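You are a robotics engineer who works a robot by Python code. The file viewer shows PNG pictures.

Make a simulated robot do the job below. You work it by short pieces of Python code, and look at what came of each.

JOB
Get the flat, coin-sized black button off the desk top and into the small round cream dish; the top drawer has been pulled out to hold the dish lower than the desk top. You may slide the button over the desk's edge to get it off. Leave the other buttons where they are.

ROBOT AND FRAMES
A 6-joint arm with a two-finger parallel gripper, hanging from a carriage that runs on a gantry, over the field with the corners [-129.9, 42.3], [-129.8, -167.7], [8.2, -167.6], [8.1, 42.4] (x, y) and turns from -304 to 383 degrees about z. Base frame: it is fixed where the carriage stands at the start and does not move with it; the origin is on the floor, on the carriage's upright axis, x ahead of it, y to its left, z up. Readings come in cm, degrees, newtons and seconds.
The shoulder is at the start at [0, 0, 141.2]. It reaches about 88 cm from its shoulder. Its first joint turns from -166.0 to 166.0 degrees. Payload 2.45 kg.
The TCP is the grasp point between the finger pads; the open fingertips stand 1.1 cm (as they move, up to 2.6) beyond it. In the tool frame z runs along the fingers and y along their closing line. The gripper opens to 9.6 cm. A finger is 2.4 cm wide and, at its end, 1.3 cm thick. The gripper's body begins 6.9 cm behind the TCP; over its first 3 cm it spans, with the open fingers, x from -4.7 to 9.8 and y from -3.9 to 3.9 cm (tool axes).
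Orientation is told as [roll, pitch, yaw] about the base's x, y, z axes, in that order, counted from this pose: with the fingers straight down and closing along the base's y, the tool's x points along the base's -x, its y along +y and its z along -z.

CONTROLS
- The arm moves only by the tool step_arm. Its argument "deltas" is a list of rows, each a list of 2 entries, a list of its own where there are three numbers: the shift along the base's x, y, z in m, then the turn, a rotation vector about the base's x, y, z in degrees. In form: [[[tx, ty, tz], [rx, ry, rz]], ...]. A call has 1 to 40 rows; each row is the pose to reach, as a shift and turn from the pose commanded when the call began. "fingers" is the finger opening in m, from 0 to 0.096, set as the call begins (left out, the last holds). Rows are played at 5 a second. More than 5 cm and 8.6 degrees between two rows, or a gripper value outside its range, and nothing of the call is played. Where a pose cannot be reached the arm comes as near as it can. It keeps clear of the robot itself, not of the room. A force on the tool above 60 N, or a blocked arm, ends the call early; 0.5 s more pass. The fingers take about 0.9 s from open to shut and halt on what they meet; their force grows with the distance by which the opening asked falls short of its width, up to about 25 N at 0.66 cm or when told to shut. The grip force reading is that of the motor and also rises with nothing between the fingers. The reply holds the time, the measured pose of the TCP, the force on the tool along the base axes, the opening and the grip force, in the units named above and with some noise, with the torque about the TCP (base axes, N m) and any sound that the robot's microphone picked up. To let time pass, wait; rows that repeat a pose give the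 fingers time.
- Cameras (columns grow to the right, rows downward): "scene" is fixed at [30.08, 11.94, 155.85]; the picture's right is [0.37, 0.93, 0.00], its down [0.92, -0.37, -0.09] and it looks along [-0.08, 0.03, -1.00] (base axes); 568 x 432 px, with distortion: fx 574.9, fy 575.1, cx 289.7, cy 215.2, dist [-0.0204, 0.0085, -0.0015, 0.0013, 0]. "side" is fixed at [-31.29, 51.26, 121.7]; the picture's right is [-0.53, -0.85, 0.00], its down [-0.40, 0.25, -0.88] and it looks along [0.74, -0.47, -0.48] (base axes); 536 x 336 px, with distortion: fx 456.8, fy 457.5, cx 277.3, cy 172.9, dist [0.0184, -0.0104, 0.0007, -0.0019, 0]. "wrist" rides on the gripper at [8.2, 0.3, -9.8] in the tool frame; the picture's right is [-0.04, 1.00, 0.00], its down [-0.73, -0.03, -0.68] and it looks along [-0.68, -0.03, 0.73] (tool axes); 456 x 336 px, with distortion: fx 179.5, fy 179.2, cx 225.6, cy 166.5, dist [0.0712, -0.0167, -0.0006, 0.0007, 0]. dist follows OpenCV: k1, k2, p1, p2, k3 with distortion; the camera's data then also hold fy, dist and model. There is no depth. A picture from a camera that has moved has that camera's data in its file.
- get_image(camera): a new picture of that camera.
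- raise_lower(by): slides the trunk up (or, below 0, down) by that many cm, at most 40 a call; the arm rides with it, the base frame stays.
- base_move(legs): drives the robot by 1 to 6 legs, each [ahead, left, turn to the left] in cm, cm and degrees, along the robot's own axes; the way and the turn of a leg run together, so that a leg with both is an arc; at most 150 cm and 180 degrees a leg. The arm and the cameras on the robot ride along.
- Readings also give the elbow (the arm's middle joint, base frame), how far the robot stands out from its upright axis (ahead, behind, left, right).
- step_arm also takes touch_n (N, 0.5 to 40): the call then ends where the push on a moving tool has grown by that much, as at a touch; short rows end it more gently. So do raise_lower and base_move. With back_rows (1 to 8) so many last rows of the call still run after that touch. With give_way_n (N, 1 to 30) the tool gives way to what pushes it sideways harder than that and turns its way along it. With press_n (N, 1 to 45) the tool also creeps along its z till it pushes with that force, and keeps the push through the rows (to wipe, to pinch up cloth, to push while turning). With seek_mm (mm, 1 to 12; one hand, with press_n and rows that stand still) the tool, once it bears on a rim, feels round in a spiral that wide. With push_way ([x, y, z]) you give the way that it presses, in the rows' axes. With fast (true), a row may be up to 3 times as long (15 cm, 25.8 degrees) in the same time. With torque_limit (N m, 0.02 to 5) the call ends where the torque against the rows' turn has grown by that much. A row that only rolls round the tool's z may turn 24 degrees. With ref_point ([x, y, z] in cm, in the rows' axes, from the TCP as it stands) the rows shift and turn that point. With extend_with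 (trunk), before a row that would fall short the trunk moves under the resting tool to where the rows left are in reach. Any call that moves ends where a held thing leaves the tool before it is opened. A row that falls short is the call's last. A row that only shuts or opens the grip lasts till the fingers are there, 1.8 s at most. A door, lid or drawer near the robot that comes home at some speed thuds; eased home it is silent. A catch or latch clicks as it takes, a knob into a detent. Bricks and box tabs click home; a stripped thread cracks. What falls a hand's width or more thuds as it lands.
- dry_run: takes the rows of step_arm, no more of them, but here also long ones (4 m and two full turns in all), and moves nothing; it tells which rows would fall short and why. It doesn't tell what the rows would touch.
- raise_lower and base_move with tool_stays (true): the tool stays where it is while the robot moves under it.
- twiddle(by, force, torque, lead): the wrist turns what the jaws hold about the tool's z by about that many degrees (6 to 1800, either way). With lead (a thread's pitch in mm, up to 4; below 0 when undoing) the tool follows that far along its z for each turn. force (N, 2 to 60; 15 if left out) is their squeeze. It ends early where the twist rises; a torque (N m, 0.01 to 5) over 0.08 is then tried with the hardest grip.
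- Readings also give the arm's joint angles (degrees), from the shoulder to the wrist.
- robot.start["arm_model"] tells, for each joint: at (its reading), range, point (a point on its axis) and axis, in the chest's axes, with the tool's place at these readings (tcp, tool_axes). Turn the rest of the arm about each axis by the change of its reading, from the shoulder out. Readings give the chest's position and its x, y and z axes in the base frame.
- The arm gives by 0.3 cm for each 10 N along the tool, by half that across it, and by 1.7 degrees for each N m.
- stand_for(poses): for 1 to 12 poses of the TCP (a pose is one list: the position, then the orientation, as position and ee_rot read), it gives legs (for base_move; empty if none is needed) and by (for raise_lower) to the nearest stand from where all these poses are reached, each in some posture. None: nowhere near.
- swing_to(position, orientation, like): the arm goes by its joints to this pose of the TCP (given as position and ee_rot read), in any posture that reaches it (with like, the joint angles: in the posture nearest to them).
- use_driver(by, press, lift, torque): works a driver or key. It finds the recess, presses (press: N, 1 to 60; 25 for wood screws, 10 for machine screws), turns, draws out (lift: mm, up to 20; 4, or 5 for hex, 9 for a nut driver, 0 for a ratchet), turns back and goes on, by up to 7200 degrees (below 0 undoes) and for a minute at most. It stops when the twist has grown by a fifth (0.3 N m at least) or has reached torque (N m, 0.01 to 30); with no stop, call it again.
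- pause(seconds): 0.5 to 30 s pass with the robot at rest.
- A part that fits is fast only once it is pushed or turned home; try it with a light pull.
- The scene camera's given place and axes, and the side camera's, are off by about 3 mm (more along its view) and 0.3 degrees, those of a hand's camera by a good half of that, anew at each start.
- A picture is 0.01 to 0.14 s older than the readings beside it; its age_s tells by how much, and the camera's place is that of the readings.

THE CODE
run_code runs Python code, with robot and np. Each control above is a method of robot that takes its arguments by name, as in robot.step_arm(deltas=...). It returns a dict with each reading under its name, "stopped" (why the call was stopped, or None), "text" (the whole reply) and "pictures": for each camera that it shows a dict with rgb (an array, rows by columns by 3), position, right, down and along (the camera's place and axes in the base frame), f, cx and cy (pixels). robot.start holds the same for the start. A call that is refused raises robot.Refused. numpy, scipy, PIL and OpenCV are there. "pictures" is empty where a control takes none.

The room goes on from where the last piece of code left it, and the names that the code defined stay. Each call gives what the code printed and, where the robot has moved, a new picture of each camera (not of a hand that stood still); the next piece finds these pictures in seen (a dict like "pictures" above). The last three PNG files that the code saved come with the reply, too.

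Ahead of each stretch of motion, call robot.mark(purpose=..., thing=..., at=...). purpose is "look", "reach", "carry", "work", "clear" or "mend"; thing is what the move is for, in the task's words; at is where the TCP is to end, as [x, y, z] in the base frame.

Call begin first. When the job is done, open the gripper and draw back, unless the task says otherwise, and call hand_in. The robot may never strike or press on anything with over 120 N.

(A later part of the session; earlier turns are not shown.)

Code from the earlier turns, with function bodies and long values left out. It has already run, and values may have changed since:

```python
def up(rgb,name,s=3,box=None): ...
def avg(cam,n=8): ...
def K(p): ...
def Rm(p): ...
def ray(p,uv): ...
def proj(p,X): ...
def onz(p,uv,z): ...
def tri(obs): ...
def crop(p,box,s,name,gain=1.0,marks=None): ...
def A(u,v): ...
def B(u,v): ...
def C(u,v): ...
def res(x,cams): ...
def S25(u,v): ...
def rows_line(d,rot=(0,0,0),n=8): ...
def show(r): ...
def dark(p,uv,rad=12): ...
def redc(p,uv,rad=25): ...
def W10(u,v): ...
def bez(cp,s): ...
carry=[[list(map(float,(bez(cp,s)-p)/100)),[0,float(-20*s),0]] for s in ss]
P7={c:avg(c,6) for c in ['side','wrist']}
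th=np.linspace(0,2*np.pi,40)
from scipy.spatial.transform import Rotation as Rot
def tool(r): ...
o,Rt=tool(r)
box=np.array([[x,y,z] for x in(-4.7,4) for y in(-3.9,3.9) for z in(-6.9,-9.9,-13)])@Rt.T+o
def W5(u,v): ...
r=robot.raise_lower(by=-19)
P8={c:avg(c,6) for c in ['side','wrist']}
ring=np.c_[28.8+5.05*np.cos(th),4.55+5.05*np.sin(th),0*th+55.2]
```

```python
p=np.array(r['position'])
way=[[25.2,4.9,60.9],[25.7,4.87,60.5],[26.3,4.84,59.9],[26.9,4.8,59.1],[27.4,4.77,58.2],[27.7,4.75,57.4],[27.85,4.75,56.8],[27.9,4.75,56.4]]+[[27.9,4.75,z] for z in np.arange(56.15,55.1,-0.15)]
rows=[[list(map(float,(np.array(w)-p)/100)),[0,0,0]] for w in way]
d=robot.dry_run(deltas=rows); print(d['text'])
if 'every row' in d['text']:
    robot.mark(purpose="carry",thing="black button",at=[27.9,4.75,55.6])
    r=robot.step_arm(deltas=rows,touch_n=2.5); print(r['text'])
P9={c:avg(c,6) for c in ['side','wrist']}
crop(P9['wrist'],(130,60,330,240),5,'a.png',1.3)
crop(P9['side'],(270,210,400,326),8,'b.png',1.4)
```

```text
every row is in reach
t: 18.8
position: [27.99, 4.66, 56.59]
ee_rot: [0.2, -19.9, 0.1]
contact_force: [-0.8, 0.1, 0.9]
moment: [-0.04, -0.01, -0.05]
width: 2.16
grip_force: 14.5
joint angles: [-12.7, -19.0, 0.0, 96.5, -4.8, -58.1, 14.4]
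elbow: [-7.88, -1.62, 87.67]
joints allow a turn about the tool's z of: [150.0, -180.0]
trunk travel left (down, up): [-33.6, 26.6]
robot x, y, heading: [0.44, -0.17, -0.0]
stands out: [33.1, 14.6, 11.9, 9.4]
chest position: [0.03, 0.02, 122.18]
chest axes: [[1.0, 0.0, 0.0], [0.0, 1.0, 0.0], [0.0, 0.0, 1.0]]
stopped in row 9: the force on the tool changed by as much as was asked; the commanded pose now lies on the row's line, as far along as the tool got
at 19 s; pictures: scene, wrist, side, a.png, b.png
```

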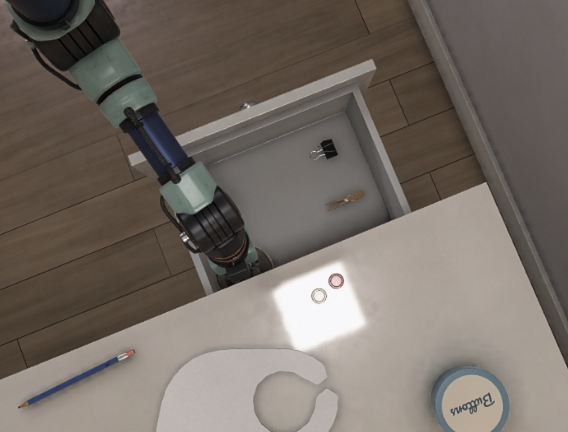

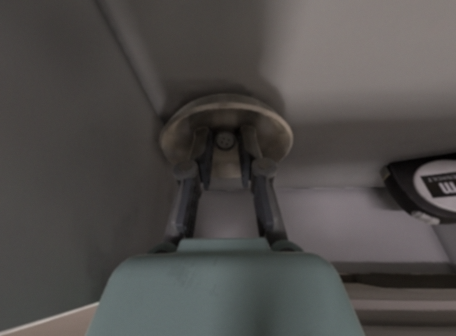

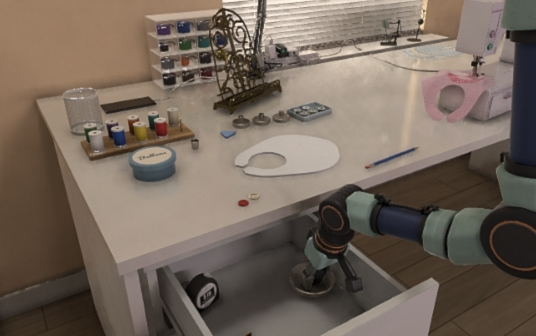

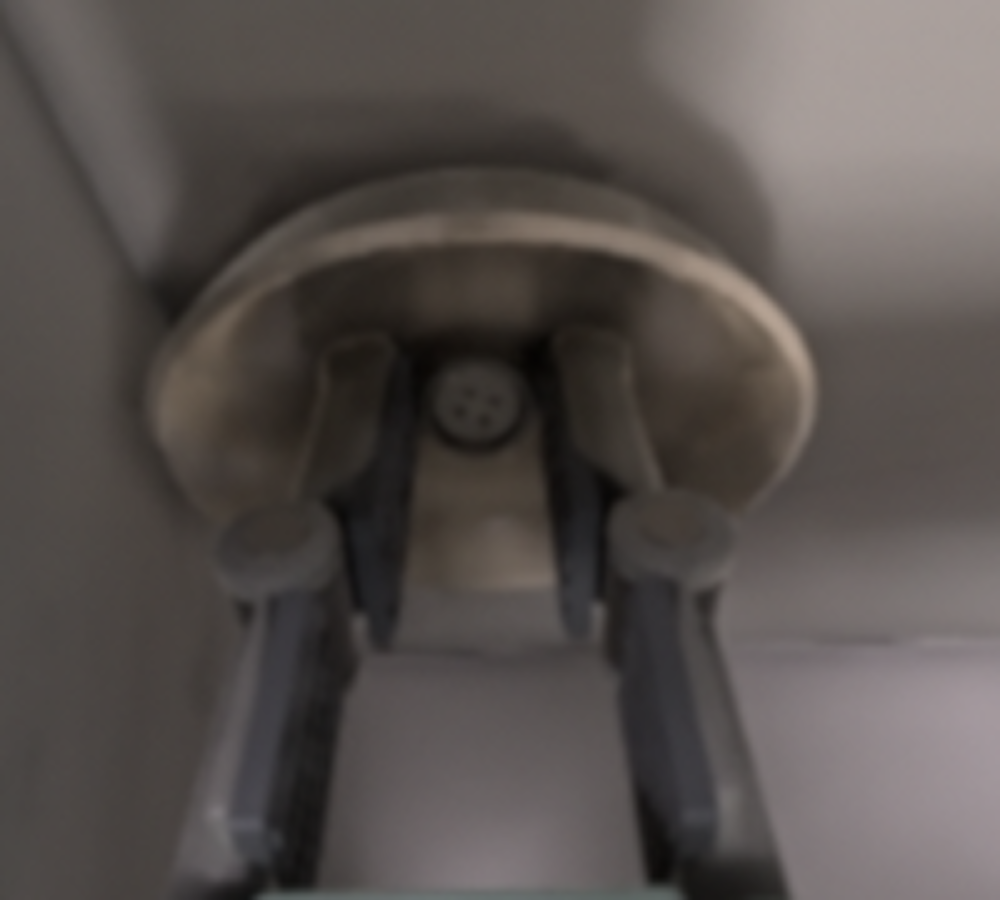

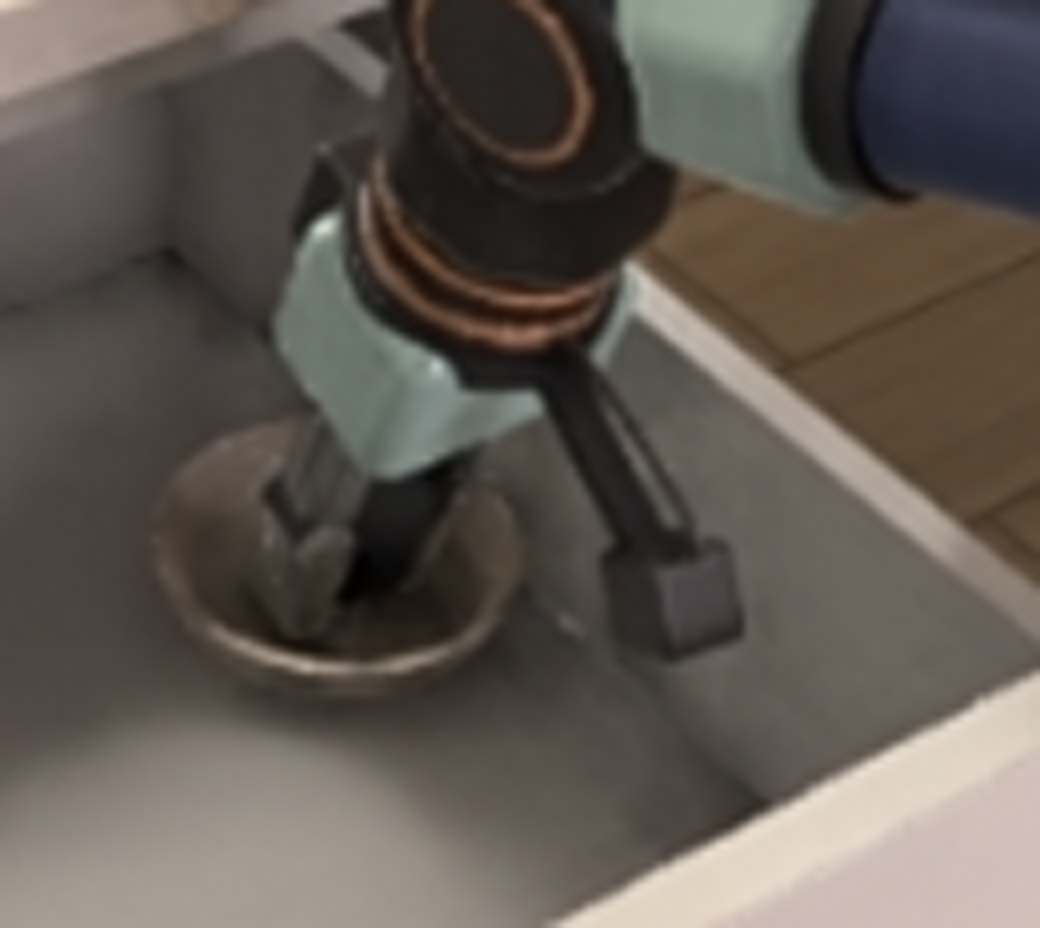

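```python
p=np.array(r['position'])
robot.mark(purpose="clear",thing="black button",at=[24.6,4.9,61.5])
r=robot.step_arm(deltas=[[[0,0,0.001],[0,0,0]],[[0,0,0.002],[0,0,0]],[[0,0,0.0025],[0,0,0]]],fingers=0.029); show(r)
Pa=avg('wrist',6); crop(Pa,(150,80,300,200),6,'a.png',1.6)
if r['width']>2.7:
    n=6; t=np.arange(1,n+1)/n; ss=3*t**2-2*t**3
    cp=[[0,0,0],[-0.7,0.1,3.0],[-3.4,0.25,4.7]]
    r=robot.step_arm(deltas=[[list(map(float,bez(cp,s)/100)),[0,0,0]] for s in ss]); show(r)
    Pb={c:avg(c,6) for c in ['side','wrist']}
    crop(Pb['wrist'],(150,60,300,180),6,'b.png',1.4)
    crop(Pb['side'],(270,210,400,326),8,'c.png',1.4)
```

```text
{'stopped': None, 't': 19.6, 'position': [27.81, 4.61, 56.77], 'ee_rot': [0.2, -19.9, 0.2], 'contact_force': [-0.2, -0.4, 0.5], 'moment': [0.01, 0.0, 0.01], 'width': 2.9, 'grip_force': 0.0, 'joint angles': [-12.9, -19.1, 0.0, 97.0, -4.9, -58.5, 14.7]}
{'stopped': None, 't': 21.2, 'position': [24.29, 4.76, 61.47], 'ee_rot': [0.2, -20.0, 0.1], 'contact_force': [-0.5, 0.1, 0.0], 'moment': [0.02, 0.0, 0.02], 'width': 2.9, 'grip_force': 0.1, 'joint angles': [-16.0, -26.4, 0.0, 110.9, -5.7, -65.3, 17.4]}
at 21 s; pictures: scene, wrist, side, a.png, b.png, c.png
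```

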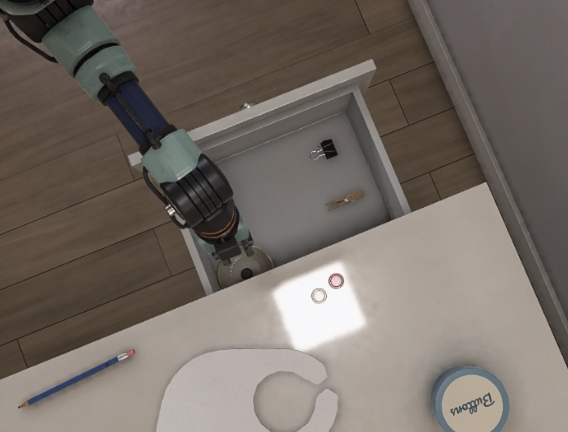

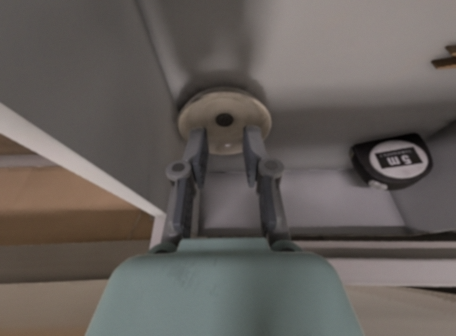

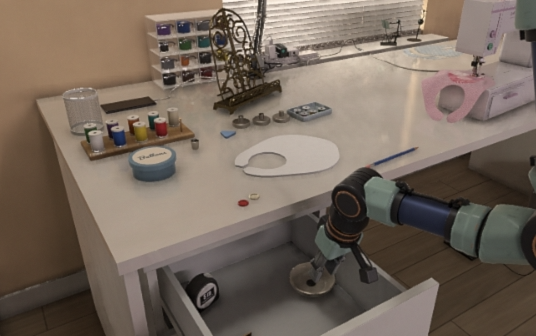

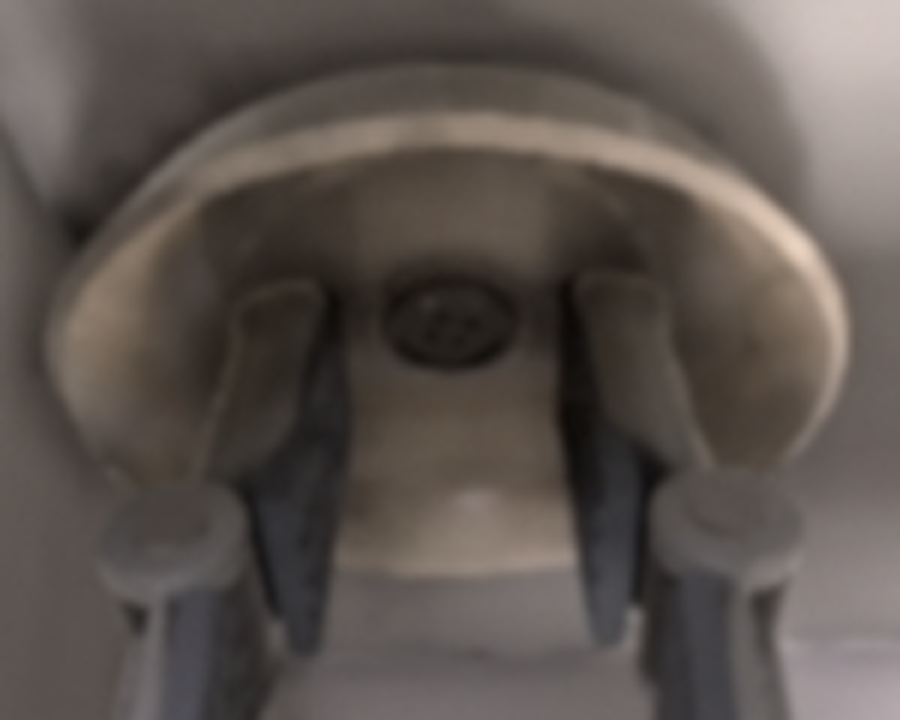

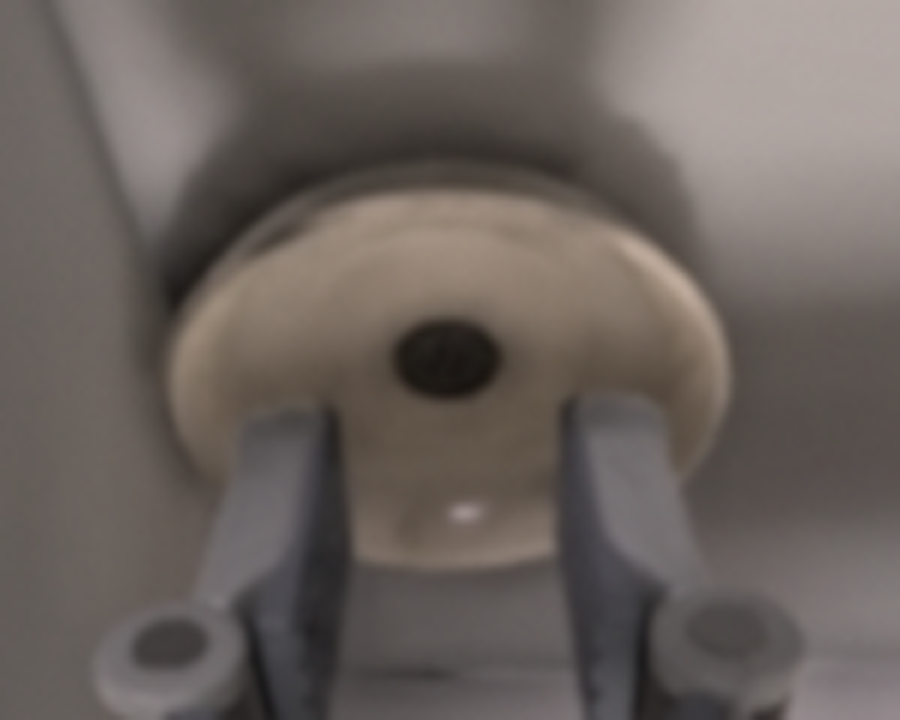

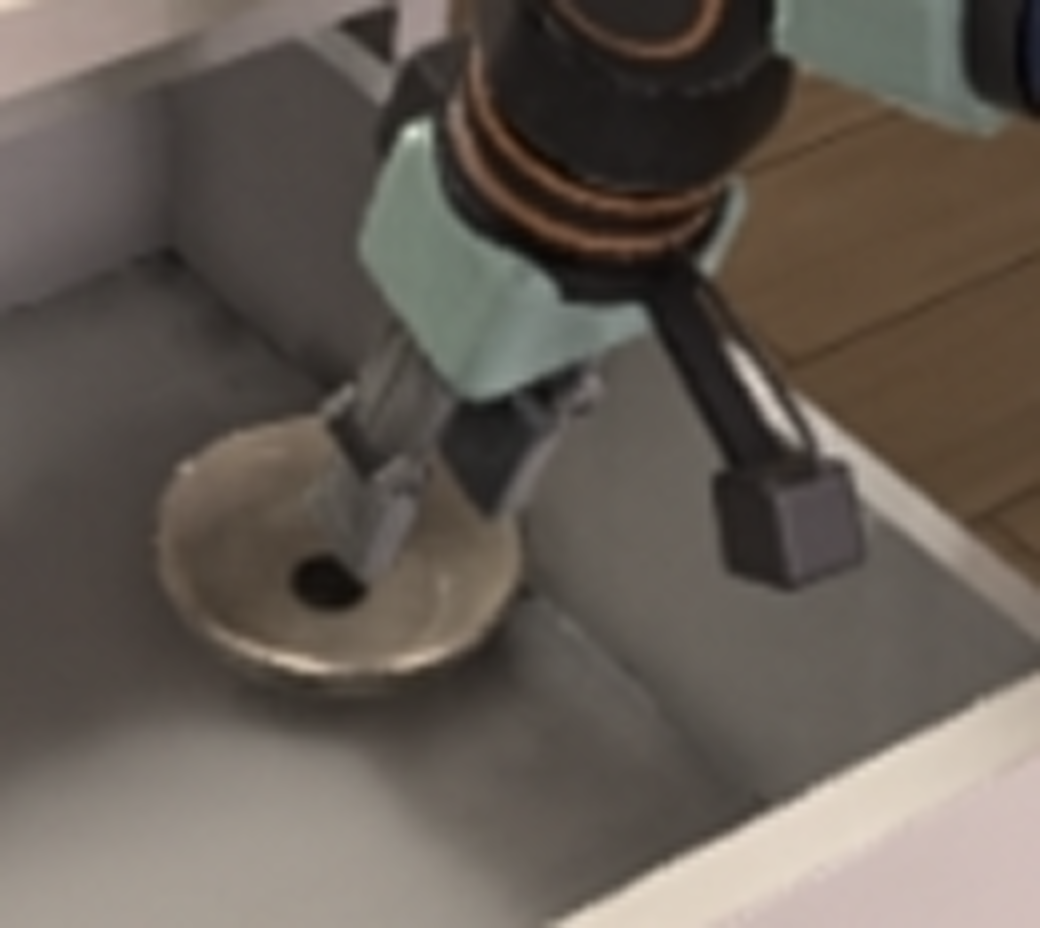

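```python
robot.mark(purpose="clear",thing="black button",at=[24.3,4.8,85.5])
r=robot.raise_lower(by=19); show(r)
r=robot.step_arm(deltas=rows_line([0,0,5],n=5),fingers=0.096); show(r)
Pf={c:avg(c,6) for c in ['scene','side']}
crop(Pf['scene'],(195,170,505,330),4,'a.png',1.15)
crop(Pf['side'],(100,170,450,336),4,'b.png',1.3)
```

```text
{'stopped': None, 't': 24.1, 'position': [24.3, 5.01, 80.37], 'ee_rot': [0.2, -19.9, 0.0], 'contact_force': [0.6, 0.2, 0.1], 'moment': [-0.02, -0.02, 0.01], 'width': 2.9, 'grip_force': 0.2, 'joint angles': [-16.1, -26.3, 0.0, 110.8, -5.8, -65.3, 17.6]}
{'stopped': None, 't': 25.4, 'position': [24.22, 4.96, 85.3], 'ee_rot': [0.2, -20.1, 0.0], 'contact_force': [0.8, 0.5, -1.2], 'moment': [-0.01, -0.01, 0.0], 'width': 9.6, 'grip_force': 0.1, 'joint angles': [-16.1, -27.6, 0.0, 120.9, -5.4, -74.1, 16.6]}
at 25 s; pictures: scene, wrist, side, a.png, b.png
```

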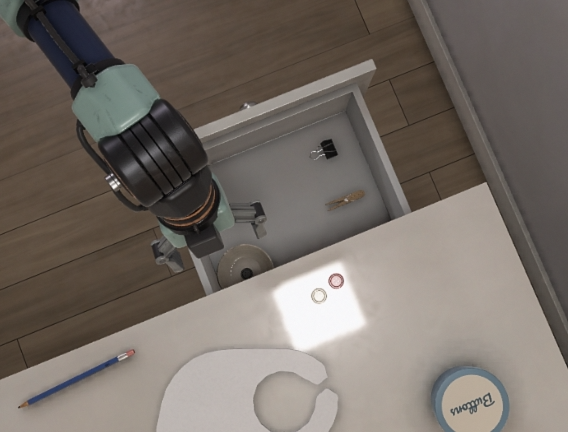

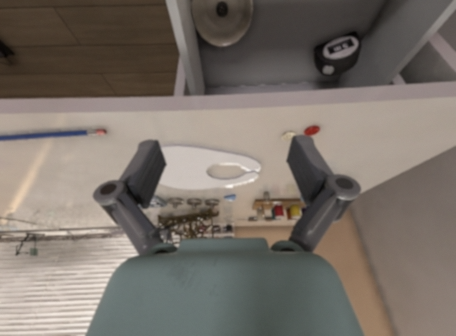

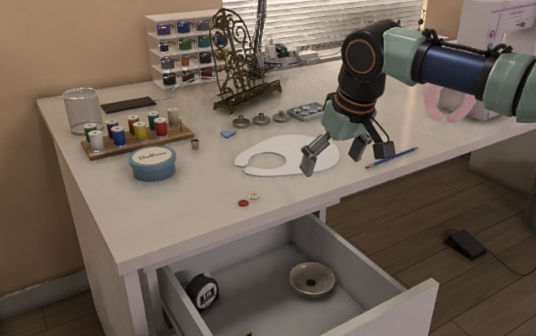

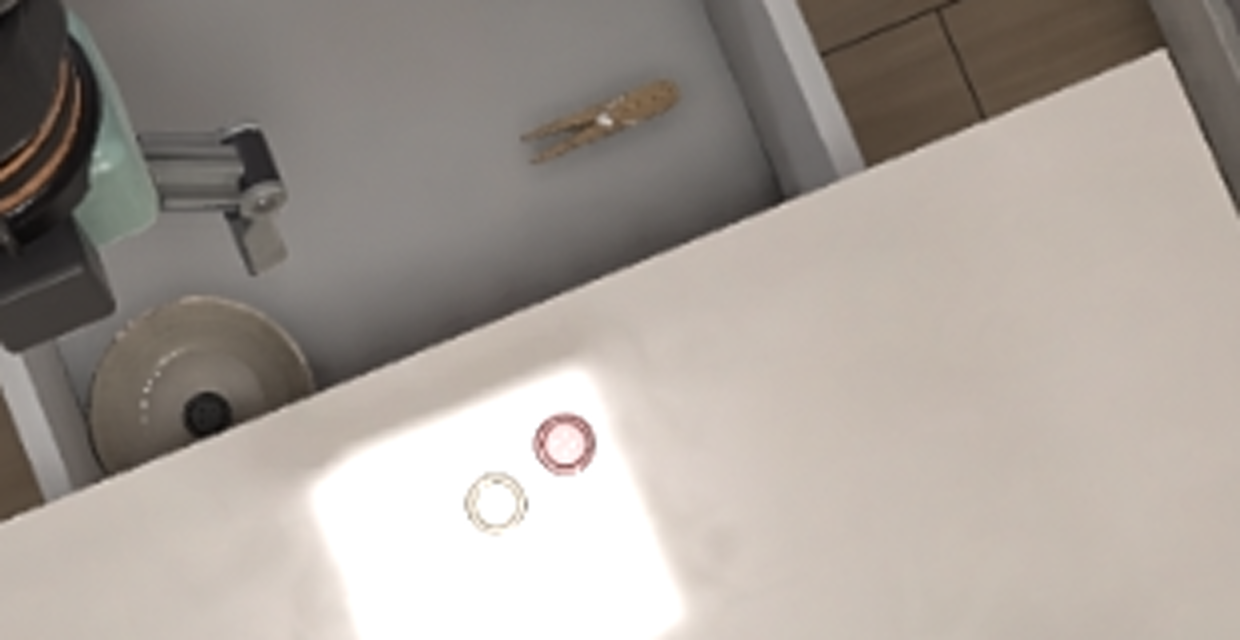

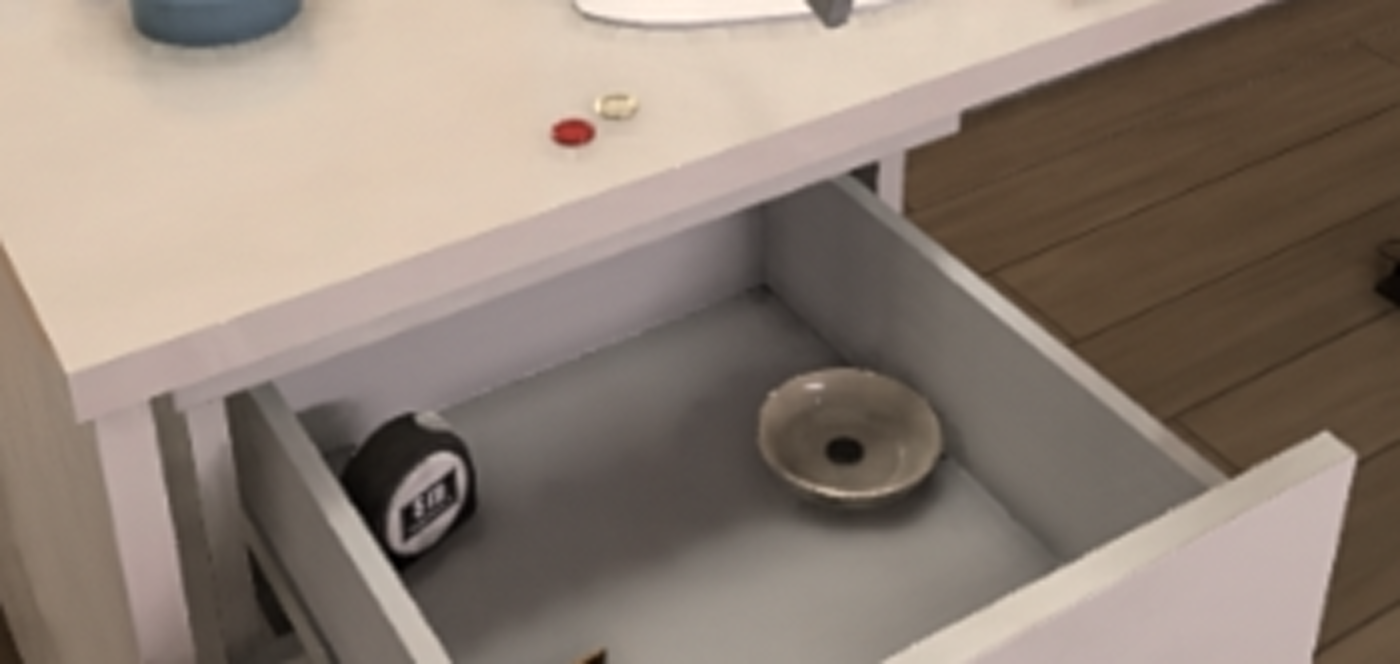

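Request:
hand_in()

```text
Handed in.
```

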